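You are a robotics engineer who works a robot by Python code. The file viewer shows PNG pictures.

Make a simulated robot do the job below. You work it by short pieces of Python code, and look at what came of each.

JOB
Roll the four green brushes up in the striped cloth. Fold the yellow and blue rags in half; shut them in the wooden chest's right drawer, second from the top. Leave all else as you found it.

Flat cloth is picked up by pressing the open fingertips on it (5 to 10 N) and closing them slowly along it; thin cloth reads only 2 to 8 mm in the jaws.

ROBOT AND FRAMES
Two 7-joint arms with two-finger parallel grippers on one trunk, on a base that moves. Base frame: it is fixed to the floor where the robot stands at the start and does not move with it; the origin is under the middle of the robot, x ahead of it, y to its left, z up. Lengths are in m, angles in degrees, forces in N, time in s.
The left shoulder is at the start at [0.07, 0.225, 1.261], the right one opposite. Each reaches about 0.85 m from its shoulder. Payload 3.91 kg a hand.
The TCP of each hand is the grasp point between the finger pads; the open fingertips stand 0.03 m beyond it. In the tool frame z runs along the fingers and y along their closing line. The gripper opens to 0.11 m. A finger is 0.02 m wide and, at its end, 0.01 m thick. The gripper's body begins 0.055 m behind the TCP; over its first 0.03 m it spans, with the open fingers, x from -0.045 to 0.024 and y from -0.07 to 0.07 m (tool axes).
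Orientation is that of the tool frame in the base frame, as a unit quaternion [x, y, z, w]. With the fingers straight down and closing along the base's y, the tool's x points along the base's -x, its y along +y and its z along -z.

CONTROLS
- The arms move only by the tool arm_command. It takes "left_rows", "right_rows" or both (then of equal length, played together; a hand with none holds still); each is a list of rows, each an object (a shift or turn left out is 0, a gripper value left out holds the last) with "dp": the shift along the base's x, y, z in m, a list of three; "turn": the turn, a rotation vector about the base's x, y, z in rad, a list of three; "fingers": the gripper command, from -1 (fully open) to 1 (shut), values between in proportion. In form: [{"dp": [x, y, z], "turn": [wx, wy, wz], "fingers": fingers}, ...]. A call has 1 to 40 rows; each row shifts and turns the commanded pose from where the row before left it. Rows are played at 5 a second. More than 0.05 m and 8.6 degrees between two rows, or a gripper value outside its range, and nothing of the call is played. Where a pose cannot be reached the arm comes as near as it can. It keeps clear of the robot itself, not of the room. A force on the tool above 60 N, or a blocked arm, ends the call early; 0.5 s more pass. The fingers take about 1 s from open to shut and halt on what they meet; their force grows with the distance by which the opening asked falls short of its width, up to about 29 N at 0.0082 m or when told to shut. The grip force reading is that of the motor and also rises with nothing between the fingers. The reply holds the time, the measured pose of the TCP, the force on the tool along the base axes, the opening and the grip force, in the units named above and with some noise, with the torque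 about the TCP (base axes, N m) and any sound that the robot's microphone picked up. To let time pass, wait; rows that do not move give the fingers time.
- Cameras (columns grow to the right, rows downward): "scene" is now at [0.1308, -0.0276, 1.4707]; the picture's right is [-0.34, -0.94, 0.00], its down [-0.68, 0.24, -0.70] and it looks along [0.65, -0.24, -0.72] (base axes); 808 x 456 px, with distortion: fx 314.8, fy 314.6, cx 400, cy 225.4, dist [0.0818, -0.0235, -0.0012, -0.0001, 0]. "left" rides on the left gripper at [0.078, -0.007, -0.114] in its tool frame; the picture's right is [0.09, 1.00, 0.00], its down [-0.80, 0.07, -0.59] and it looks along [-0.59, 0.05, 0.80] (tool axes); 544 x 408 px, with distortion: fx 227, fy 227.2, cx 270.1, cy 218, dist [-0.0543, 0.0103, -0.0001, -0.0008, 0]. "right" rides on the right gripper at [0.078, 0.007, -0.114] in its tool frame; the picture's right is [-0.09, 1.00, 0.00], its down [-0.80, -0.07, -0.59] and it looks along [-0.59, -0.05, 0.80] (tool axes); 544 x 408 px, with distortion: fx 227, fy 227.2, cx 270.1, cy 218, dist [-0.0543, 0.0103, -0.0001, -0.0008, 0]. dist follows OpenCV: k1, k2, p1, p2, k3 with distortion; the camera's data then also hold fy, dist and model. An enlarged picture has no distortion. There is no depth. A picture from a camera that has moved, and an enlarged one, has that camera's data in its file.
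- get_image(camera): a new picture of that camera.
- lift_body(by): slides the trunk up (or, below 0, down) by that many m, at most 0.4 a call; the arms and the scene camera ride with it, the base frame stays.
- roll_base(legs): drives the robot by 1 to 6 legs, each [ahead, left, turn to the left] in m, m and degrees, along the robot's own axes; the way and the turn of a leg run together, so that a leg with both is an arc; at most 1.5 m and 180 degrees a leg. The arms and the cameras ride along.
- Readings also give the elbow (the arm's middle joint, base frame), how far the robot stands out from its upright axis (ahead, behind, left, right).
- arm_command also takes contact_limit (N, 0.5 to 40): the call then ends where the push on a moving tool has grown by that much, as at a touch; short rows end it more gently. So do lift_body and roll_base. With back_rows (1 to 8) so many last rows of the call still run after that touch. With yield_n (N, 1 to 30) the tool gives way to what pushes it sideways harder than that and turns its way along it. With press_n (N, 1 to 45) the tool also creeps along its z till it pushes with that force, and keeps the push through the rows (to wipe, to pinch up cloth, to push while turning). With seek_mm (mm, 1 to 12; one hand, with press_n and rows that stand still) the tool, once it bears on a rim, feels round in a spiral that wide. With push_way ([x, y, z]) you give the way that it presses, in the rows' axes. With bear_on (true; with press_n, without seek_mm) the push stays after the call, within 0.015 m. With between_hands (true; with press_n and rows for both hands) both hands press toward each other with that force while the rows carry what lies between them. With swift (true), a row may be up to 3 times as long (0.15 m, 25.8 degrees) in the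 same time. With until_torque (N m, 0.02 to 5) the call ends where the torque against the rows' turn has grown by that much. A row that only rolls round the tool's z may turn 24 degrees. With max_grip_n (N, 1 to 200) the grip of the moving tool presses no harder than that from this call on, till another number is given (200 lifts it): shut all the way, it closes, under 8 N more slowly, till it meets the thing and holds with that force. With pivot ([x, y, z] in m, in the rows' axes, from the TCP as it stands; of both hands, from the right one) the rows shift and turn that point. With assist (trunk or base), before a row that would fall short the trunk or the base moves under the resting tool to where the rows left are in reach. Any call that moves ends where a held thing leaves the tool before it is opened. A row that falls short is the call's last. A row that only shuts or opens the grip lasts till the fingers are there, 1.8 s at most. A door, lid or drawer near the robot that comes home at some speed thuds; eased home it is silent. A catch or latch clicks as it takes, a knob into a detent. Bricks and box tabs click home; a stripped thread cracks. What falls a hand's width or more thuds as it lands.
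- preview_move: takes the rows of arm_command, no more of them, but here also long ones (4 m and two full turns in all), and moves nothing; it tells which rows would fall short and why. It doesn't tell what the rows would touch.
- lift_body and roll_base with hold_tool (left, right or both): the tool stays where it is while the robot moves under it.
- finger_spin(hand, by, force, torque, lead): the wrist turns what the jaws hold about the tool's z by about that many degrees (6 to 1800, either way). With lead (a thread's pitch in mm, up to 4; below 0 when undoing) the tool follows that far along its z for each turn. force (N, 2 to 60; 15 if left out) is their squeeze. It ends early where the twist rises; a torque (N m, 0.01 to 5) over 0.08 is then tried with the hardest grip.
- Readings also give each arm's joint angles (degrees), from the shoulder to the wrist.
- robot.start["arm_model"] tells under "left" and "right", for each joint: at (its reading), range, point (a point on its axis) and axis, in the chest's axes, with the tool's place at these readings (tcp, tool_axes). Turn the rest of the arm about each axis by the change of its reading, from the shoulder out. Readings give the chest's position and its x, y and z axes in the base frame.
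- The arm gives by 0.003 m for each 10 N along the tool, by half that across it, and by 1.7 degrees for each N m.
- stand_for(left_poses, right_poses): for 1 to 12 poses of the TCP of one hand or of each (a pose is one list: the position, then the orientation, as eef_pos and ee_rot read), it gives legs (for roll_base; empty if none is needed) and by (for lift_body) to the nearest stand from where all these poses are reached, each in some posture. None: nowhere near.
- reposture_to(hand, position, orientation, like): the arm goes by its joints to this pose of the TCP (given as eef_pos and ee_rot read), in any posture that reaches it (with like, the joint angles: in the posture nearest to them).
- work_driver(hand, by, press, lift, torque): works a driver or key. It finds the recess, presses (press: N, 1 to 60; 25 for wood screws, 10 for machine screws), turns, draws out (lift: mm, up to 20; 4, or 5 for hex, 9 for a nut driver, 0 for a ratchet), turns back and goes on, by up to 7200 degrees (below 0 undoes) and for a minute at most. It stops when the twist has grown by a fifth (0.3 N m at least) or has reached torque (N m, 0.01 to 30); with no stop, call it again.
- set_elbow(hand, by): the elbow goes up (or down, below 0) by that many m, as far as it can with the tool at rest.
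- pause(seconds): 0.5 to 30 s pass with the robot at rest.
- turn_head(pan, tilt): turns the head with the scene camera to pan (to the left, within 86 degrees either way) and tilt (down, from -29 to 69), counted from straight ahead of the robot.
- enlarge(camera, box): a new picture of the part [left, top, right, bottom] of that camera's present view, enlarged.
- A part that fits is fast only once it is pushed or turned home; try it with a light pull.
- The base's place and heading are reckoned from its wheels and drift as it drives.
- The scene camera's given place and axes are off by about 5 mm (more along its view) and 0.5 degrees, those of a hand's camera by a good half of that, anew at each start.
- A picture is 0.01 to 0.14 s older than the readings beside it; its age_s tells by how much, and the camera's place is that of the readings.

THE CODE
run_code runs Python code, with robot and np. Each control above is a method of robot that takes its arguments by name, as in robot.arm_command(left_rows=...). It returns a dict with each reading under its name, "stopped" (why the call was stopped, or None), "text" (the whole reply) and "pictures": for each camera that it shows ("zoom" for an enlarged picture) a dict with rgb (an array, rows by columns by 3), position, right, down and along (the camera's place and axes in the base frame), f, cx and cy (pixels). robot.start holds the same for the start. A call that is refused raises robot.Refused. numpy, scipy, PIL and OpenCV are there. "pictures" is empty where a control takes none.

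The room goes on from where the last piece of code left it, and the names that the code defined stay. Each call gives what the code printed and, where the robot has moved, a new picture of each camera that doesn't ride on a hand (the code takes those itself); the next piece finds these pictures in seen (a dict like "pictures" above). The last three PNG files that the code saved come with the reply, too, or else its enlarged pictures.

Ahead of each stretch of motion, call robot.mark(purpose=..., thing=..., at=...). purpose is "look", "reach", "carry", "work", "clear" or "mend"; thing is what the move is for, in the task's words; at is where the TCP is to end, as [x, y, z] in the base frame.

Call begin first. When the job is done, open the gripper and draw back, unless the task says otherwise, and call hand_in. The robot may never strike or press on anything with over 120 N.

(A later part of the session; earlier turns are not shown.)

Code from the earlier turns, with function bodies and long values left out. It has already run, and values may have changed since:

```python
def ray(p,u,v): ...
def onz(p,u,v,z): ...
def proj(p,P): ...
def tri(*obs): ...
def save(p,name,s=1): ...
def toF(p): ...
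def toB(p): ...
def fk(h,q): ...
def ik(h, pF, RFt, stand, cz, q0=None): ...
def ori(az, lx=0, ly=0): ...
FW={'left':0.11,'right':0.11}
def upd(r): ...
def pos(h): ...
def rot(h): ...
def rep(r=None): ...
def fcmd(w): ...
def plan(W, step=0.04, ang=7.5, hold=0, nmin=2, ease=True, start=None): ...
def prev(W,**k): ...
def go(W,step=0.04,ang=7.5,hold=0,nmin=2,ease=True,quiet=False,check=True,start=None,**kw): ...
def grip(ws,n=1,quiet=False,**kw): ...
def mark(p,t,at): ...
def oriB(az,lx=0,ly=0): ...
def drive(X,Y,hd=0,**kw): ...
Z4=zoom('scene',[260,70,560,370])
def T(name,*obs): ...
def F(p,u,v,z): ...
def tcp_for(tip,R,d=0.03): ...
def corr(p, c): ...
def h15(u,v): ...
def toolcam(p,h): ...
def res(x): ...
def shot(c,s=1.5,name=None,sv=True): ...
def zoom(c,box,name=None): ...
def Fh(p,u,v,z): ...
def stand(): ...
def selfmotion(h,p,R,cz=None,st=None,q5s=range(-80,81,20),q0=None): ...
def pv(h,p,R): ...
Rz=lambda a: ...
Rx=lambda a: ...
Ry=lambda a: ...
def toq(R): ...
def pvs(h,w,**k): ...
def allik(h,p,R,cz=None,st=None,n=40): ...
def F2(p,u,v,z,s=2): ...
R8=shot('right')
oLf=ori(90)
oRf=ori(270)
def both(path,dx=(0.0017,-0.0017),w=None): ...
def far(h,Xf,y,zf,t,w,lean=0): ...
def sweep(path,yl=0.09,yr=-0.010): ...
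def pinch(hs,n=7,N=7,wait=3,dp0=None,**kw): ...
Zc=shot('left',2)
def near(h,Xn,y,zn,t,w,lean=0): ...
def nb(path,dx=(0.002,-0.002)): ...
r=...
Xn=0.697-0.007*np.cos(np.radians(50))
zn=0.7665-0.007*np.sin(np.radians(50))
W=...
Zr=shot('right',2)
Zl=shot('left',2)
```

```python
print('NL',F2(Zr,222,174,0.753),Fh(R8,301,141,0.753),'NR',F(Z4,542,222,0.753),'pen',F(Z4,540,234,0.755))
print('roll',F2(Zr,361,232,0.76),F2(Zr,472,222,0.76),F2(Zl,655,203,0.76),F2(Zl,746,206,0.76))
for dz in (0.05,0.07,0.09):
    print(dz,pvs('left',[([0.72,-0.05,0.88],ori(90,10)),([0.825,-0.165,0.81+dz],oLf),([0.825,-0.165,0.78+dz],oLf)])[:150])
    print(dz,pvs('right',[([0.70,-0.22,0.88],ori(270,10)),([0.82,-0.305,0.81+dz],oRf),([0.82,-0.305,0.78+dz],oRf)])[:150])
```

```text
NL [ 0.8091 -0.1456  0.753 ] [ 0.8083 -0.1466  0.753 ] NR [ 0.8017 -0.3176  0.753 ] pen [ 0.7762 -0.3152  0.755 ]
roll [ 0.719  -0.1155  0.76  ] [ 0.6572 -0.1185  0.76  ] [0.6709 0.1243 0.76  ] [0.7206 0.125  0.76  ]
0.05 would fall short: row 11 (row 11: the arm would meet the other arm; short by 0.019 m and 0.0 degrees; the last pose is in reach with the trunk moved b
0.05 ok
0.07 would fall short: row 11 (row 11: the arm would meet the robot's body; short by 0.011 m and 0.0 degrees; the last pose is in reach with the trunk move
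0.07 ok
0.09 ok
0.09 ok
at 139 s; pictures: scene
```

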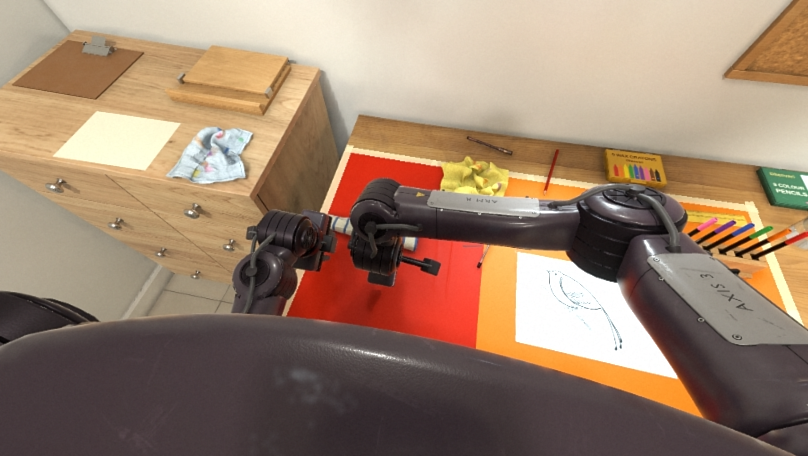

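```python
mark('reach','yellow rag',[0.82,-0.305,0.781])
W={'left':[([0.70,0.0,0.885],ori(90,12),0.03),([0.824,-0.160,0.92],oLf,0.03)],'right':[([0.68,-0.21,0.885],ori(270,12),0.03),([0.818,-0.305,0.92],oRf,0.03)]}
go(W,step=0.04)
r=upd(robot.lift_body(by=-0.10));rep(r)
Zr=shot('right',2);Zl=shot('left',2)
```

```text
Traceback (most recent call last):
  File "code67", line 4, in <module>
    go(W,step=0.04)
    ~~^^^^^^^^^^^^^
  File "code8", line 58, in go
    if 'every row is in reach' not in t: raise RuntimeError('not moved: '+t)
                                         ^^^^^^^^^^^^^^^^^^^^^^^^^^^^^^^^^^^
RuntimeError: not moved: left hand would fall short: row 11 (row 11: the arm would meet the robot's body; short by 0.007 m and 0.0 degrees; another posture of the arm reaches the last pose; with assist the robot looks for a place from which the rows are in reach)
at 139 s; pictures: scene
```

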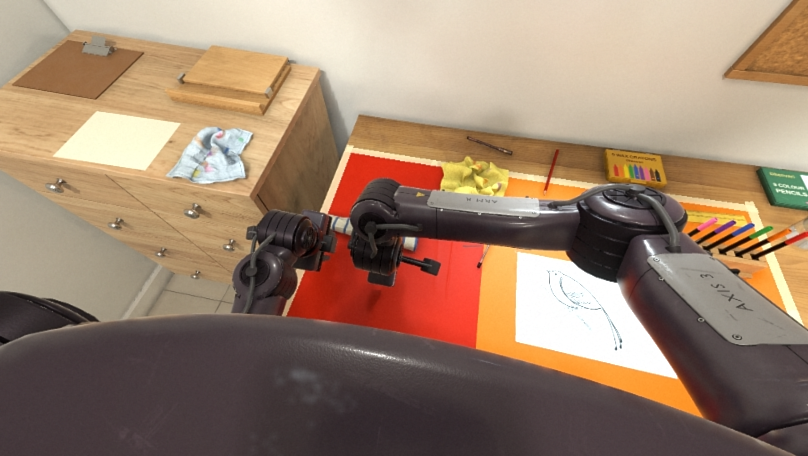

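```python
for lean in (0,3,6,-5,-10):
  for t in (0,5):
    o=Ry(-t)@Rx(lean)@oLf
    print(lean,t,pvs('left',[([0.70,0.0,0.885],ori(90,12)),([0.824,-0.160,0.92],o),([0.824,-0.160,0.88],o)])[:130])
```

```text
0 0 ok
0 5 ok
3 0 would fall short: row 11 (row 11: the arm would meet the robot's body; short by 0.006 m and 0.0 degrees; the last pose is in reach
3 5 ok
6 0 would fall short: row 10 (row 10: the arm would meet the robot's body; short by 0.004 m and 1.0 degrees; the last pose is in reach
6 5 ok
-5 0 ok
-5 5 ok
-10 0 ok
-10 5 ok
at 139 s; pictures: scene
```

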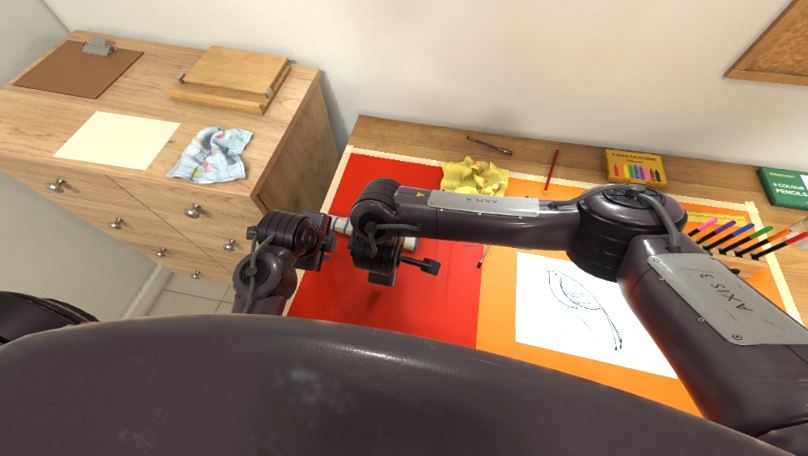

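```python
oLy=Rx(-5)@oLf
W={'left':[([0.70,0.0,0.885],ori(90,12),0.03),([0.824,-0.158,0.92],oLy,0.03)],'right':[([0.68,-0.21,0.885],ori(270,12),0.03),([0.818,-0.305,0.92],oRf,0.03)]}
go(W,step=0.04)
r=upd(robot.lift_body(by=-0.10));rep(r)
Zr=shot('right',2);Zl=shot('left',2)
```

```text
Traceback (most recent call last):
  File "code69", line 4, in <module>
    go(W,step=0.04)
    ~~^^^^^^^^^^^^^
  File "code8", line 58, in go
    if 'every row is in reach' not in t: raise RuntimeError('not moved: '+t)
                                         ^^^^^^^^^^^^^^^^^^^^^^^^^^^^^^^^^^^
RuntimeError: not moved: left hand would fall short: row 11 (row 11: the arm would meet the robot's body; short by 0.019 m and 1.0 degrees; another posture of the arm reaches the last pose; with assist the robot looks for a place from which the rows are in reach)
at 139 s; pictures: scene
```

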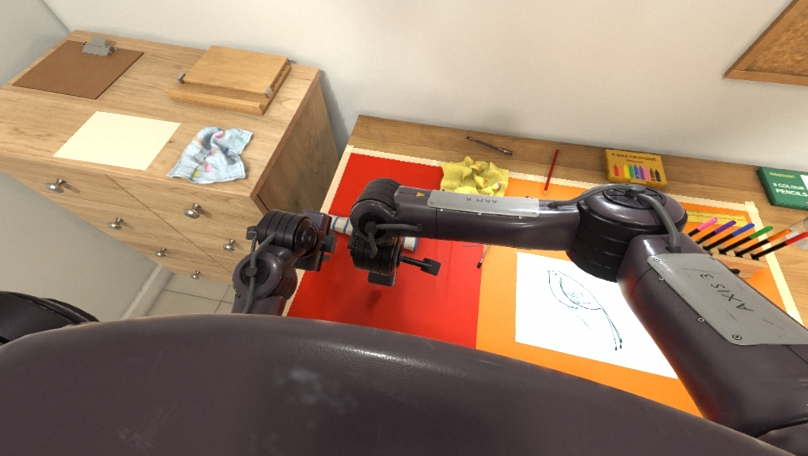

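```python
drive(0.235,-0.24)
W={'left':[([0.72,-0.07,0.875],ori(90,12),0.03),([0.824,-0.160,0.89],oLf,0.03)],'right':[([0.70,-0.25,0.875],ori(270,12),0.03),([0.818,-0.305,0.89],oRf,0.03)]}
go(W,step=0.04)
r=upd(robot.lift_body(by=-0.07));rep(r)
Zr=shot('right',2);Zl=shot('left',2)
```

```text
left F [0.6245 0.0025 0.8351] z [ 0.37  0.   -0.93] f [ 0.4 -0.3  0.8] w 0.0388 g 0.0 q [-25.7, -3.5, 6.3, 124.1, -8.8, -76.0, -88.7]
right F [ 0.6239 -0.1475  0.8356] z [ 0.37 -0.   -0.93] f [-1.  -0.7 -2.3] w 0.0403 g 0.1 q [64.7, -2.9, -98.4, 85.7, -80.1, -46.8, 87.9]
t 140.6 base [ 0.2362 -0.2408] 0.1 cz 1.2599
left F [ 0.8243 -0.1596  0.8888] z [ 0.  0. -1.] f [ 0.2 -0.4  1. ] w 0.0308 g 0.0 q [31.4, -8.2, -13.2, 71.0, -1.3, -103.0, -73.0]
right F [ 0.8184 -0.3049  0.8898] z [-0. -0. -1.] f [ 0.2 -1.  -2.2] w 0.0301 g 0.1 q [87.4, 7.0, -109.4, 55.3, -72.0, 8.8, 50.0]
t 143.3 base [ 0.2361 -0.2407] 0.1 cz 1.2602
   left joints allow a turn about the tool's z of: [160.0, -50.0] | right joints allow a turn about the tool's z of: [130.0, -250.0]
left F [ 0.8246 -0.1595  0.8202] z [ 0.01  0.   -1.  ] f [0.7 0.1 0.7] w 0.0308 g 0.0 q [31.6, -8.3, -12.8, 71.1, -2.3, -103.1, -72.3]
right F [ 0.818  -0.3044  0.8204] z [-0. -0. -1.] f [ 1.6 -1.6 -1.8] w 0.0301 g 0.1 q [87.5, 6.9, -109.4, 55.2, -72.1, 8.9, 50.0]
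t 144.7 base [ 0.2362 -0.2407] 0.1 cz 1.1898
at 145 s; pictures: scene, right.png, left.png
```

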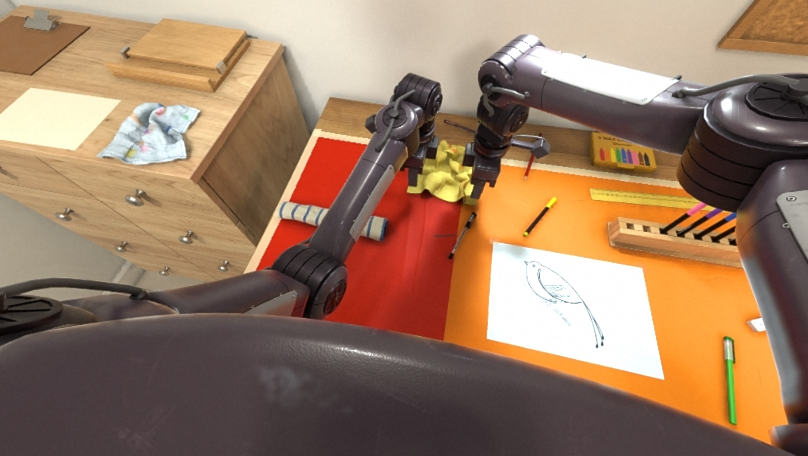

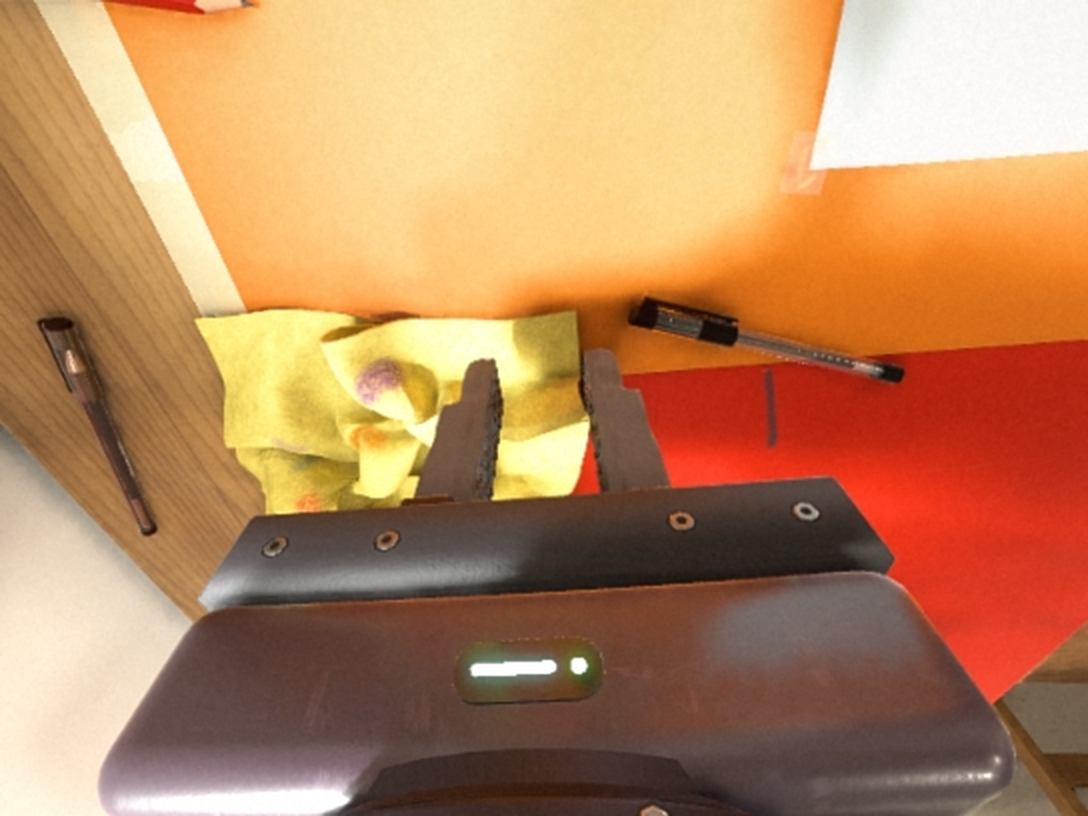

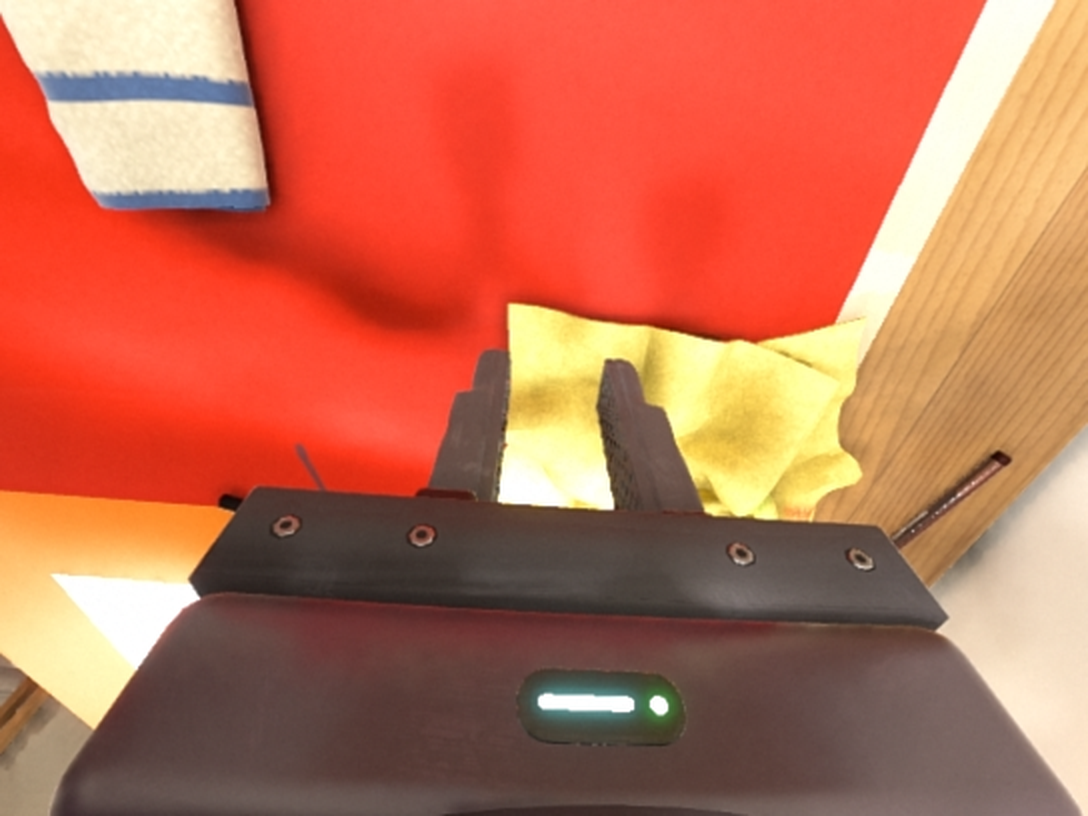

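```python
print('NL',F2(Zl,508,303,0.752),F2(Zl,510,350,0.752),F2(Zl,600,320,0.752))
print('NR',F2(Zr,577,311,0.752),F2(Zr,579,360,0.752),F2(Zr,490,318,0.752),'pen',F2(Zr,630,315,0.755))
print('pleat',[F2(Zr,587,421,z) for z in (0.765,0.775,0.785)])
print('FL',F2(Zl,864,317,0.752),'FR',F2(Zr,196,319,0.752))
Za=zoom('scene',[400,140,500,220],'z.png');a=zoom('right',[220,140,330,260],'right.png')
T('pleat',(Zr,587/2,421/2),(Zc if 0 else Za,430,345))
```

```text
NL [ 0.8055 -0.1482  0.752 ] [ 0.8075 -0.1687  0.752 ] [ 0.8434 -0.1517  0.752 ]
NR [ 0.8018 -0.3133  0.752 ] [ 0.8021 -0.2904  0.752 ] [ 0.8386 -0.3138  0.752 ] pen [ 0.7801 -0.3107  0.755 ]
pleat [array([ 0.8006, -0.2659,  0.765 ]), array([ 0.8012, -0.2729,  0.775 ]), array([ 0.8018, -0.2799,  0.785 ])]
FL [ 0.9535 -0.1385  0.752 ] FR [ 0.9652 -0.3273  0.752 ]
pleat [ 0.8008 -0.2622  0.7616] [0.0011, 0.0011]
at 145 s; pictures: z.png, right.png
```

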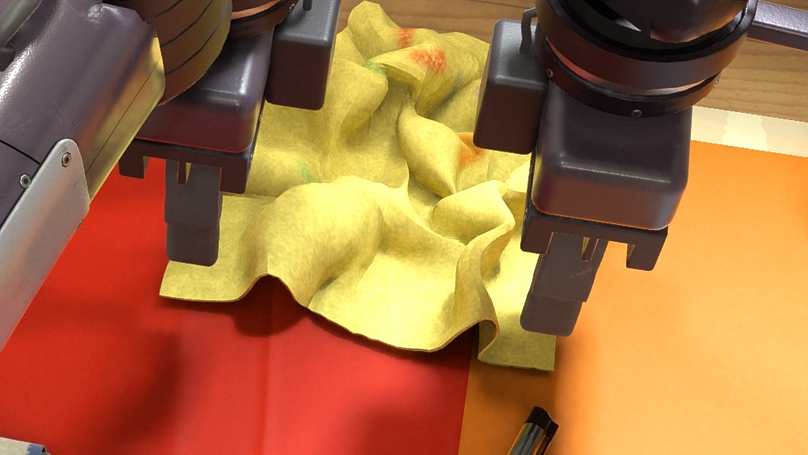

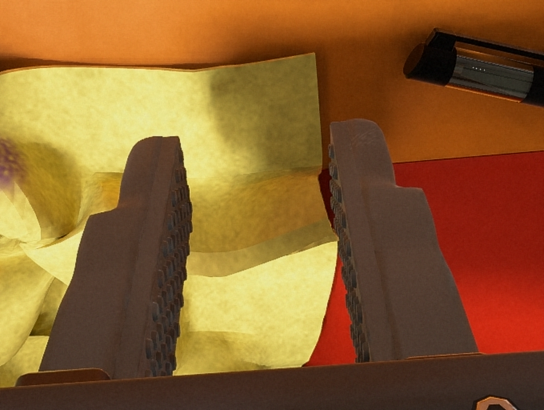

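```python
def onX(p,u,v,X):
    o,w=ray(p,u,v);o=toF(o);w=toF(w);return o+w*(X-o[0])/w[0]
pl=[(160,296),(200,300),(235,301),(252,285),(268,275),(287,287),(305,307),(350,335),(390,348),(430,350),(460,335),(480,322),(495,325),(497,338),(479,358),(520,366),(555,370)]
P=np.array([onX(Za,u,v,0.805-0.004*i/16) for i,(u,v) in enumerate(pl)]);print(P[:,1:].round(3).tolist(),np.linalg.norm(np.diff(P,axis=0),axis=1).sum())
W={'left':[([0.827,-0.161,0.795],oLf),([0.827,-0.161,0.7835],oLf)],'right':[([0.822,-0.301,0.795],oRf),([0.822,-0.301,0.7835],oRf)]}
go(W,step=[0.015,0.006])
r=pinch(['left','right'],wait=4)
Zr=zoom('right',[180,70,400,270],'right.png');Zl=zoom('left',[170,70,390,270],'left.png')
```

```text
[[-0.147, 0.759], [-0.164, 0.761], [-0.179, 0.765], [-0.185, 0.779], [-0.191, 0.787], [-0.2, 0.782], [-0.208, 0.771], [-0.228, 0.757], [-0.246, 0.753], [-0.262, 0.757], [-0.272, 0.771], [-0.279, 0.783], [-0.285, 0.783], [-0.287, 0.774], [-0.282, 0.759], [-0.299, 0.759], [-0.313, 0.76]] 0.23409874754323495
left F [ 0.8265 -0.1614  0.7826] z [-0.   -0.01 -1.  ] f [1.3 1.1 1.2] w 0.0297 g 0.1 q [31.3, -8.5, -12.2, 65.4, -3.0, -97.7, -72.5]
right F [ 0.8219 -0.301   0.7828] z [-0. -0. -1.] f [ 0.4 -0.7 -0.5] w 0.0301 g 0.1 q [83.3, 3.4, -111.4, 48.2, -68.9, 9.0, 47.6]
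t 147.2 base [ 0.2361 -0.2407] 0.1 cz 1.1898
   left joints allow a turn about the tool's z of: [180.0, -60.0] | right joints allow a turn about the tool's z of: [140.0, -240.0]
left F [ 0.8267 -0.1618  0.782 ] z [-0.01 -0.01 -1.  ] f [-0.7  0.7  7.3] w 0.0109 g 24.7 q [31.7, -8.5, -12.2, 64.5, -3.2, -97.3, -72.5]
right F [ 0.8214 -0.301   0.7819] z [ 0.01  0.   -1.  ] f [-0.3 -1.1  7. ] w 0.0 g 22.9 q [83.0, 3.5, -111.3, 48.1, -68.6, 8.5, 47.6]
t 150.7 base [ 0.2361 -0.2407] 0.1 cz 1.1899
   left joints allow a turn about the tool's z of: [180.0, -60.0] | right joints allow a turn about the tool's z of: [140.0, -240.0]
at 151 s; pictures: scene, right.png, left.png
```

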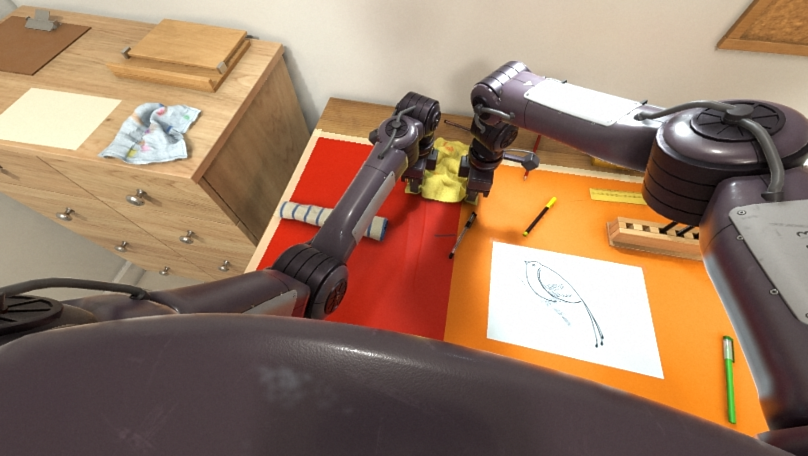

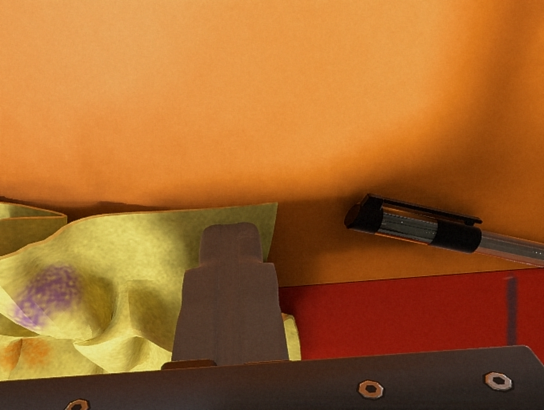

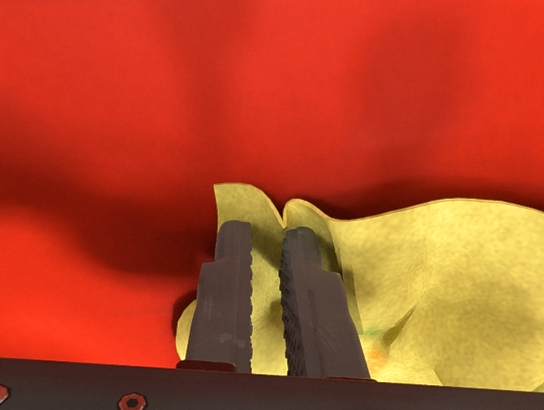

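```python
print('NR',F(Zr,277,202,0.753),F(Zr,272,262,0.753),F(Zr,150,210,0.753),'NL',F(Zl,215,184,0.753))
a=zoom('right',[220,140,330,260],'right.png');b=zoom('left',[235,140,325,260],'left.png');Za=zoom('scene',[400,140,500,220],'z.png')
```

```text
NR [ 0.8041 -0.3171  0.753 ] [ 0.8068 -0.2934  0.753 ] [ 0.8479 -0.3184  0.753 ] NL [ 0.8082 -0.1404  0.753 ]
at 151 s; pictures: right.png, left.png, z.png
```

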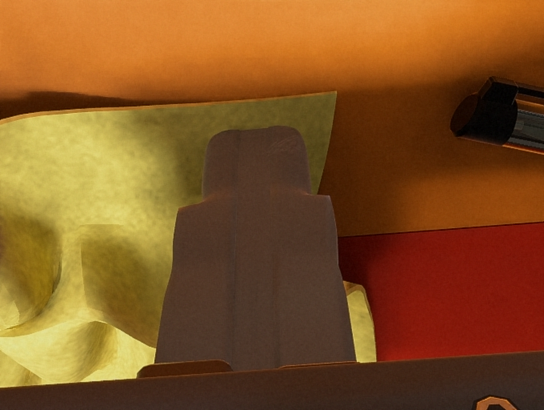

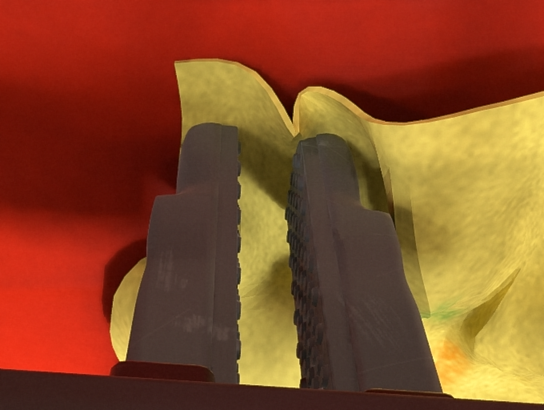

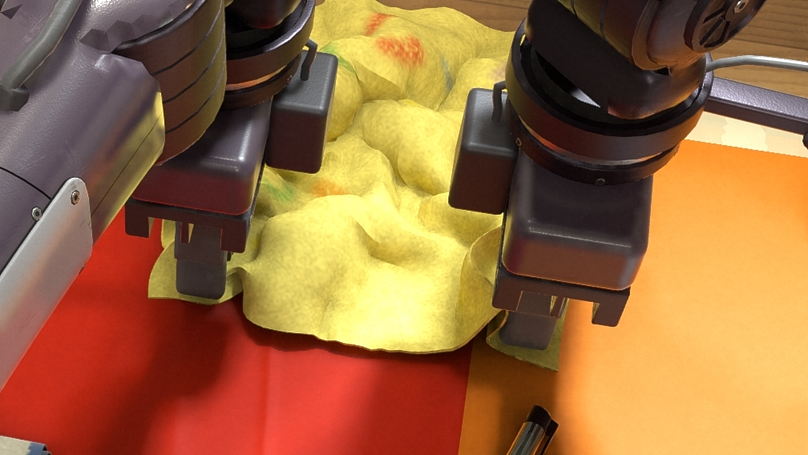

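```python
mark('mend','yellow rag',[0.833,-0.303,0.782])
FW['right']=0.0
go({'right':[([0.824,-0.302,0.792],oRf,0.004),([0.833,-0.304,0.794],oRf,0.043),([0.833,-0.304,0.794],oRf,0.043),([0.833,-0.304,0.7865],oRf,0.043)]},step=[0.006,0.003,0.003,0.004],hold=1)
a=zoom('right',[180,100,380,270],'right0.png')
r=pinch(['right'],n=10,N=9,wait=4)
a=zoom('right',[180,100,380,270],'right.png');Za=zoom('scene',[400,140,500,220],'z.png')
```

```text
left F [ 0.827  -0.1617  0.782 ] z [-0.01 -0.01 -1.  ] f [-1.5  0.6  7.8] w 0.0109 g 24.5 q [31.7, -8.5, -12.2, 64.7, -3.2, -97.4, -72.4]
right F [ 0.834  -0.3048  0.7836] z [-0.01 -0.   -1.  ] f [ 0.5 -0.6 -1.4] w 0.0434 g 0.0 q [82.8, 0.8, -112.4, 41.7, -69.3, 11.6, 44.3]
t 152.8 base [ 0.2361 -0.2407] 0.1 cz 1.1898
   right joints allow a turn about the tool's z of: [150.0, -240.0]
left F [ 0.8267 -0.1617  0.7823] z [-0.01 -0.01 -1.  ] f [0.3 0.8 6.6] w 0.0095 g 21.3 q [31.8, -8.5, -12.1, 64.5, -3.2, -97.3, -72.5]
right F [ 0.834  -0.3042  0.7817] z [ 0.  0. -1.] f [-0.6 -0.9  9. ] w 0.0024 g 28.8 q [82.3, 0.7, -112.1, 41.4, -69.0, 11.0, 44.4]
t 158.8 base [ 0.2361 -0.2407] 0.1 cz 1.1899
   right joints allow a turn about the tool's z of: [150.0, -240.0]
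at 159 s; pictures: scene, right0.png, right.png, z.png
```

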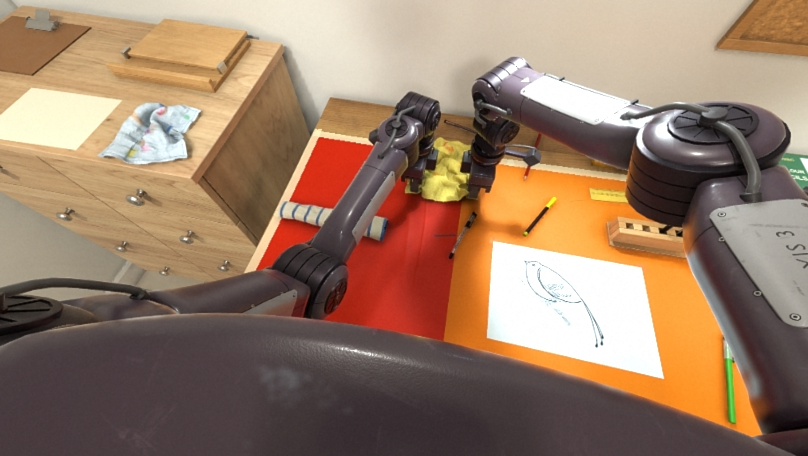

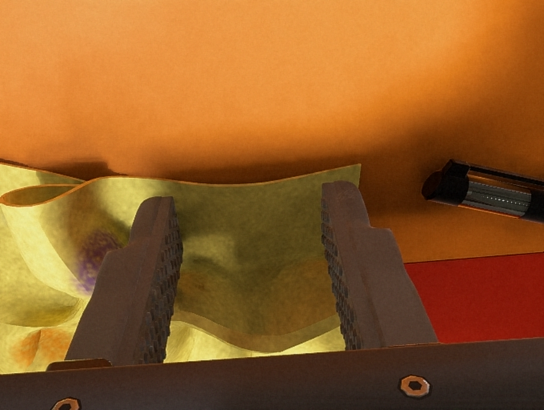

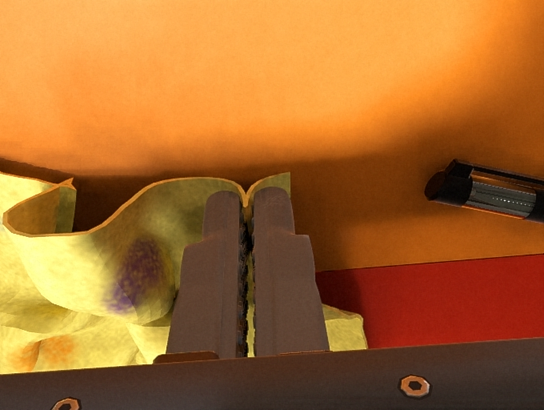

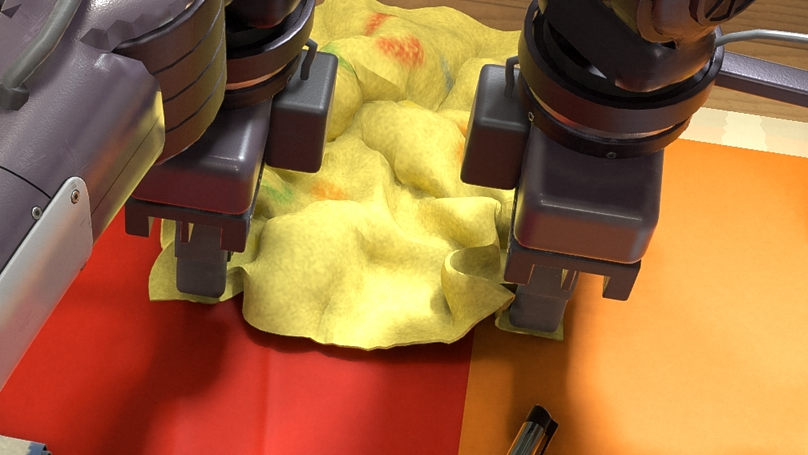

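```python
def two(path):
    # (X, Yc, half spacing, z of the tips, tilt[, width])
    W={'left':[],'right':[]}
    for e in path:
        X,Y,s,z,t=e[:5];ww=e[5] if len(e)>5 else None
        for h,o,sg in (('left',oLf,1),('right',oRf,-1)):
            R=Ry(-t)@o;W[h].append((tcp_for([X,Y+sg*s,z],R),R,ww))
    return W
mark('work','yellow rag',[0.83,-0.31,1.03])
go(two([(0.832,-0.232,0.072,0.772,3),(0.842,-0.228,0.082,0.80,12),(0.85,-0.225,0.09,0.825,25)]),step=[0.012,0.016,0.016])
Zr=shot('right',1.5);Zl=shot('left',1.5);Za=zoom('scene',[380,90,520,220],'z.png')
```

```text
left F [ 0.8374 -0.1343  0.8484] z [ 0.42  0.01 -0.91] f [ 0.6 -0.5  0.1] w 0.0018 g 29.1 q [21.0, 2.0, -19.5, 91.4, -2.6, -86.8, -67.5]
right F [ 0.8359 -0.3153  0.8475] z [ 0.41  0.   -0.91] f [ 1.3 -1.7 -2.7] w 0.0024 g 28.6 q [89.9, 20.8, -108.1, 82.0, -59.8, -19.3, 59.6]
t 160.7 base [ 0.2361 -0.2407] 0.1 cz 1.1898
   left joints allow a turn about the tool's z of: [250.0, -150.0] | right joints allow a turn about the tool's z of: [300.0, -250.0]
at 161 s; pictures: scene, right.png, left.png, z.png
```

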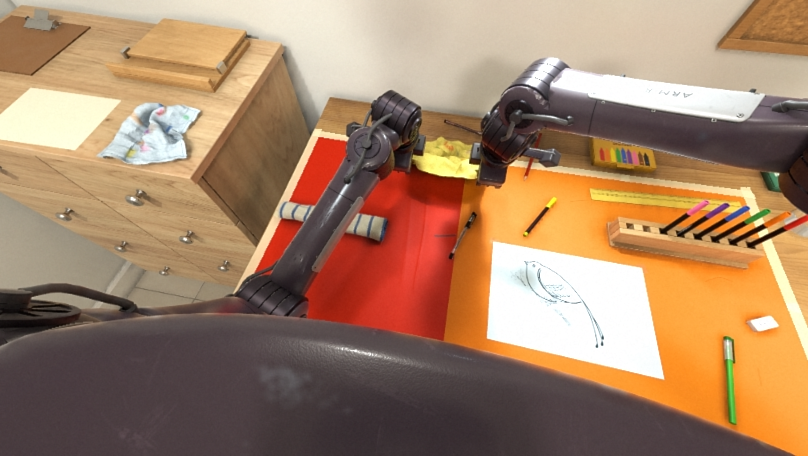

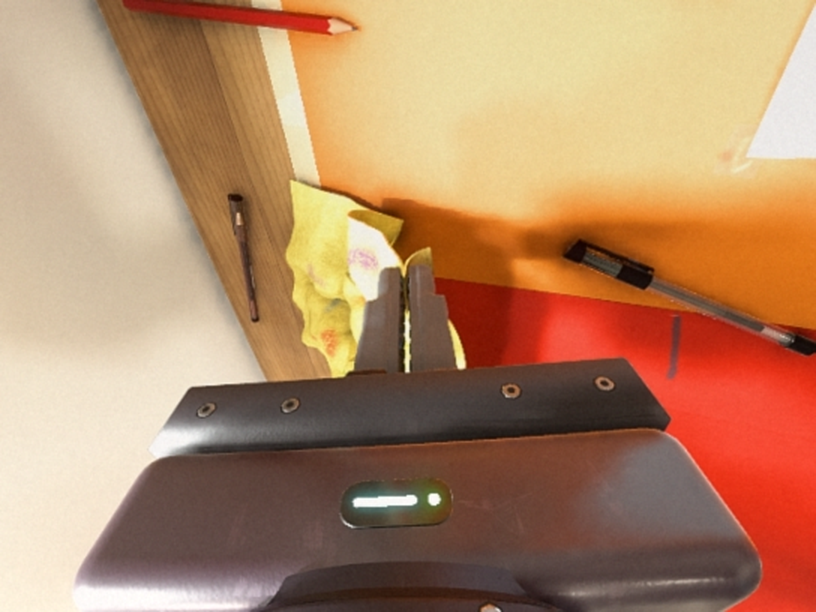

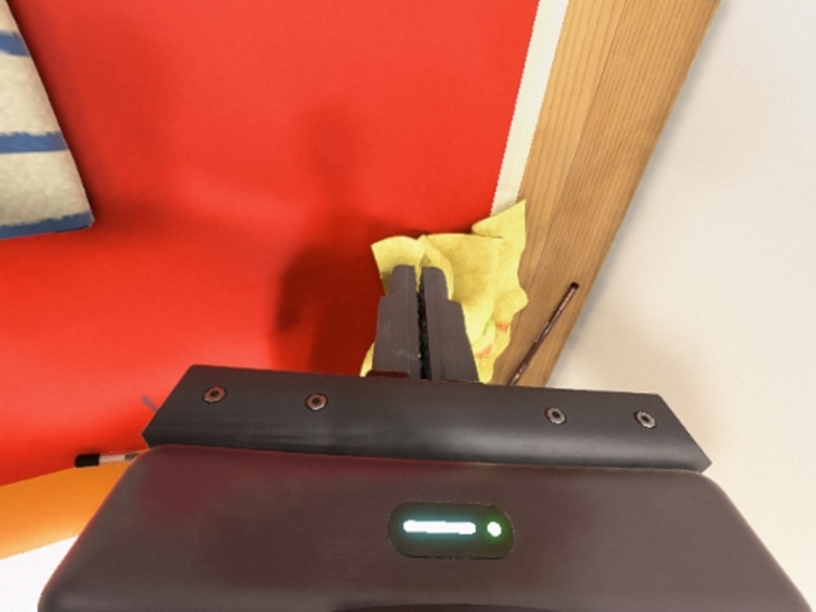

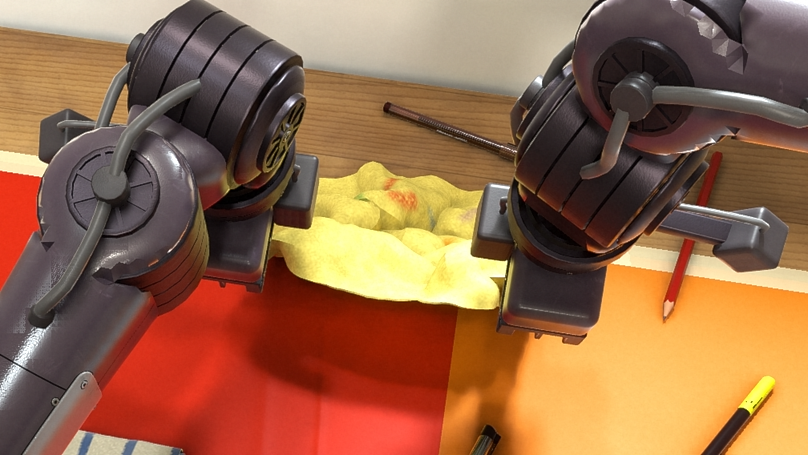

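```python
r=upd(robot.lift_body(by=0.21));rep(r)
Zr=shot('right',1.5);Zl=shot('left',1.5);Za=zoom('scene',[380,110,520,280],'z.png')
```

```text
left F [ 0.8376 -0.135   1.0577] z [ 0.42  0.01 -0.91] f [0.3 0.4 0.4] w 0.0018 g 28.5 q [20.8, 1.9, -20.0, 91.5, 0.4, -86.8, -70.0]
right F [ 0.8363 -0.3162  1.0564] z [ 0.42  0.   -0.91] f [ 2.5 -0.9 -2.5] w 0.0024 g 28.7 q [90.5, 20.8, -109.3, 82.6, -58.9, -19.2, 60.3]
t 163.8 base [ 0.2361 -0.2407] 0.1 cz 1.4
at 165 s; pictures: scene, right.png, left.png, z.png
```

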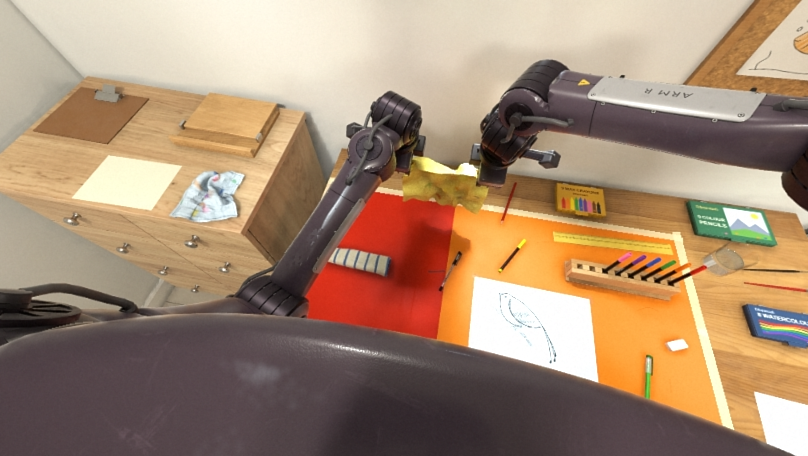

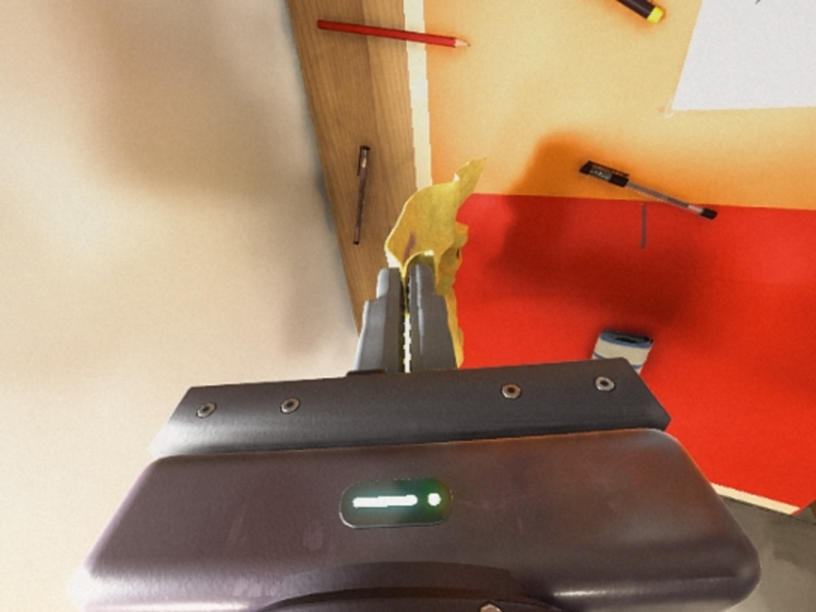

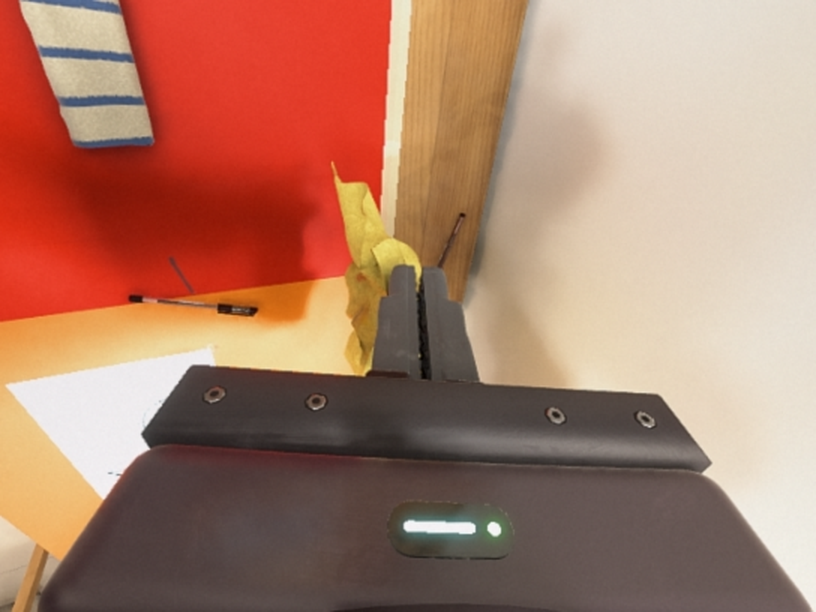

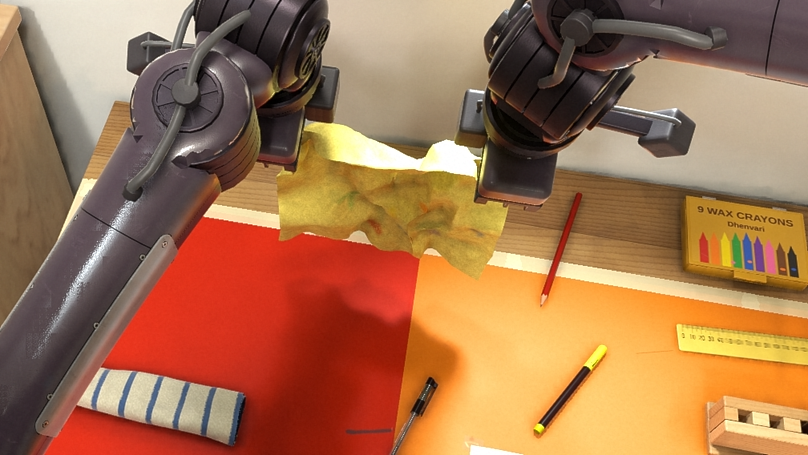

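```python
a=T('BL',(Za,280,240),(Zl,*h15(332,161)));b=T('BR',(Za,477,279),(Zr,*h15(486,158)));print(np.linalg.norm(a-b))
Zs=zoom('scene',[395,145,495,220],'z.png')
```

```text
BL [ 0.8636 -0.123   0.8423] [0.0043, 0.0043]
BR [ 0.8549 -0.3355  0.8502] [0.0018, 0.0018]
0.2128468811388335
at 166 s; pictures: z.png
```

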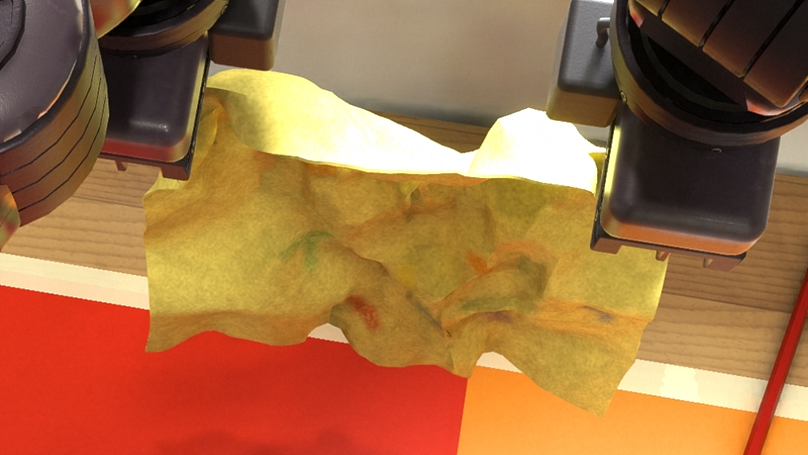

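```python
mark('carry','yellow rag',[0.44,-0.10,0.785])
drive(0.09,-0.005)
Zr=shot('right',1.5);Zl=shot('left',1.5);Sa=shot('scene',sv=False)
```

```text
left F [0.6904 0.1002 1.0585] z [ 0.42  0.   -0.91] f [0.2 0.2 0.7] w 0.0018 g 29.2 q [20.8, 1.9, -20.0, 91.5, 0.4, -86.8, -70.0]
right F [ 0.6884 -0.0806  1.0576] z [ 0.42 -0.   -0.91] f [-0.6 -0.9 -2.7] w 0.0024 g 28.8 q [90.5, 20.7, -109.2, 82.5, -59.0, -19.1, 60.3]
t 168.6 base [ 0.0889 -0.0051] 0.0 cz 1.4001
at 170 s; pictures: scene, right.png, left.png
```

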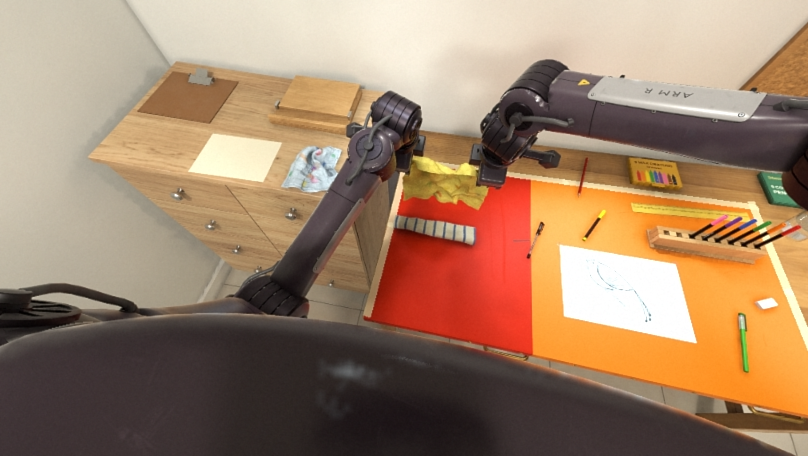

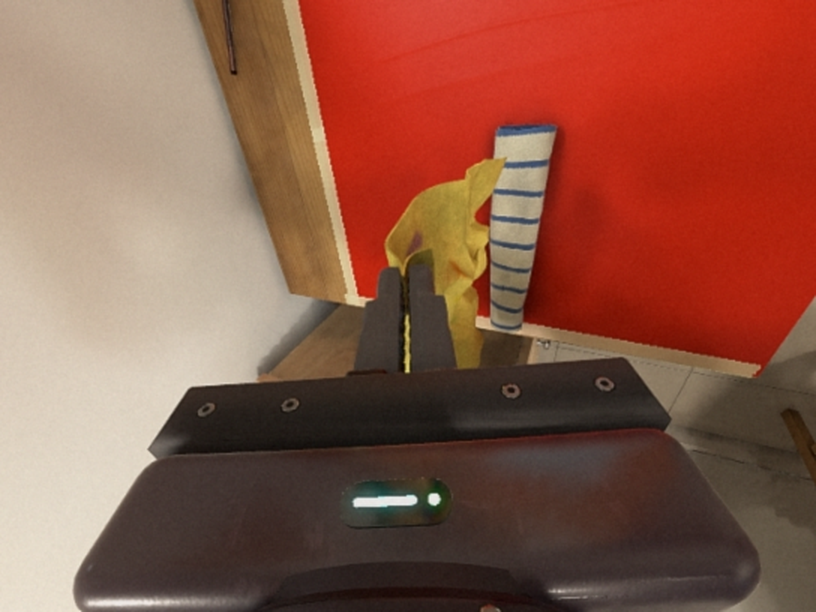

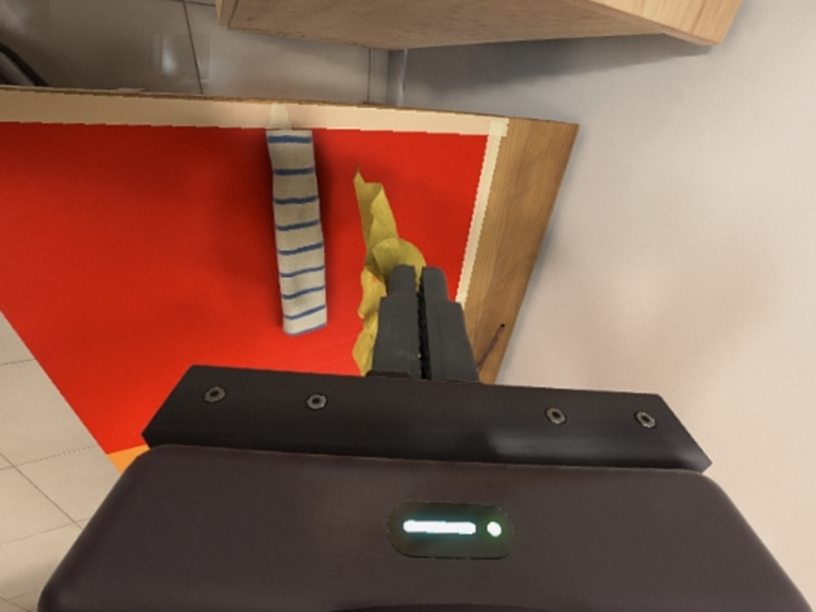

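```python
print('table FL',F(Sa,364,319,0.75),'front',F(Sa,533,354,0.75),Fh(Zr,757,377,0.75),Fh(Zr,816,295,0.75),Fh(Zl,121,473,0.75),Fh(Zl,0,303,0.75))
print('roll near',Fh(Zr,556,127,0.76),Fh(Zr,523,325,0.76),Fh(Zl,267,131,0.76),Fh(Zl,284,332,0.76))
lay=[(0.675,0.005,0.097,1.0,27),(0.645,0.0,0.100,0.955,30),(0.60,0.0,0.100,0.925,30),(0.52,0.0,0.100,0.845,24),(0.455,0.0,0.101,0.78,8),(0.438,0.0,0.101,0.758,0)]
prev(two(lay),step=0.02)
```

```text
table FL [0.3933 0.1457 0.75  ] front [ 0.3993 -0.2808  0.75  ] [0.3956 0.1526 0.75  ] [0.3948 0.0393 0.75  ] [ 0.3967 -0.332   0.75  ] [ 0.4001 -0.0283  0.75  ]
roll near [ 0.6601 -0.113   0.76  ] [0.6692 0.1274 0.76  ] [0.6719 0.1254 0.76  ] [ 0.6618 -0.1181  0.76  ]
20 rows: every row is in reach
at 172 s; pictures: scene
```

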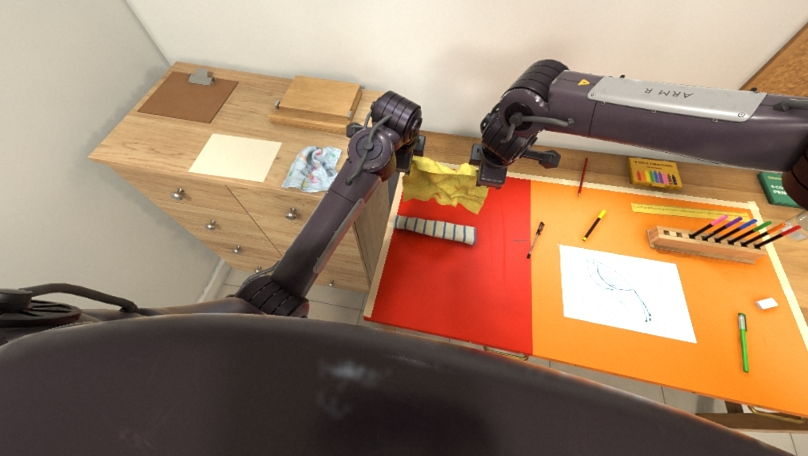

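```python
mark('work','yellow rag',[0.44,-0.10,0.785])
lay=[(0.672,0.005,0.096,1.0,27),(0.645,0.0,0.099,0.957,30),(0.605,0.0,0.099,0.925,30),(0.53,0.0,0.099,0.845,24)]
go(two(lay),step=0.018)
Zr=shot('right',1.5);Zl=shot('left',1.5);Za=zoom('scene',[350,190,530,340],'z.png')
```

```text
left F [0.5183 0.0989 0.8728] z [ 0.41  0.   -0.91] f [-0.1 -1.2  1. ] w 0.0018 g 28.5 q [-5.8, 17.7, -36.5, 97.8, 11.5, -63.4, -60.1]
right F [ 0.5181 -0.0995  0.8729] z [ 0.41 -0.   -0.91] f [-1.2 -0.8 -2.4] w 0.0024 g 29.0 q [71.0, 24.4, -124.3, 94.9, -36.8, -42.6, 61.3]
t 176.7 base [ 0.089  -0.0052] 0.0 cz 1.4004
   left joints allow a turn about the tool's z of: [250.0, -80.0] | right joints allow a turn about the tool's z of: [280.0, -250.0]
at 177 s; pictures: scene, right.png, left.png, z.png
```

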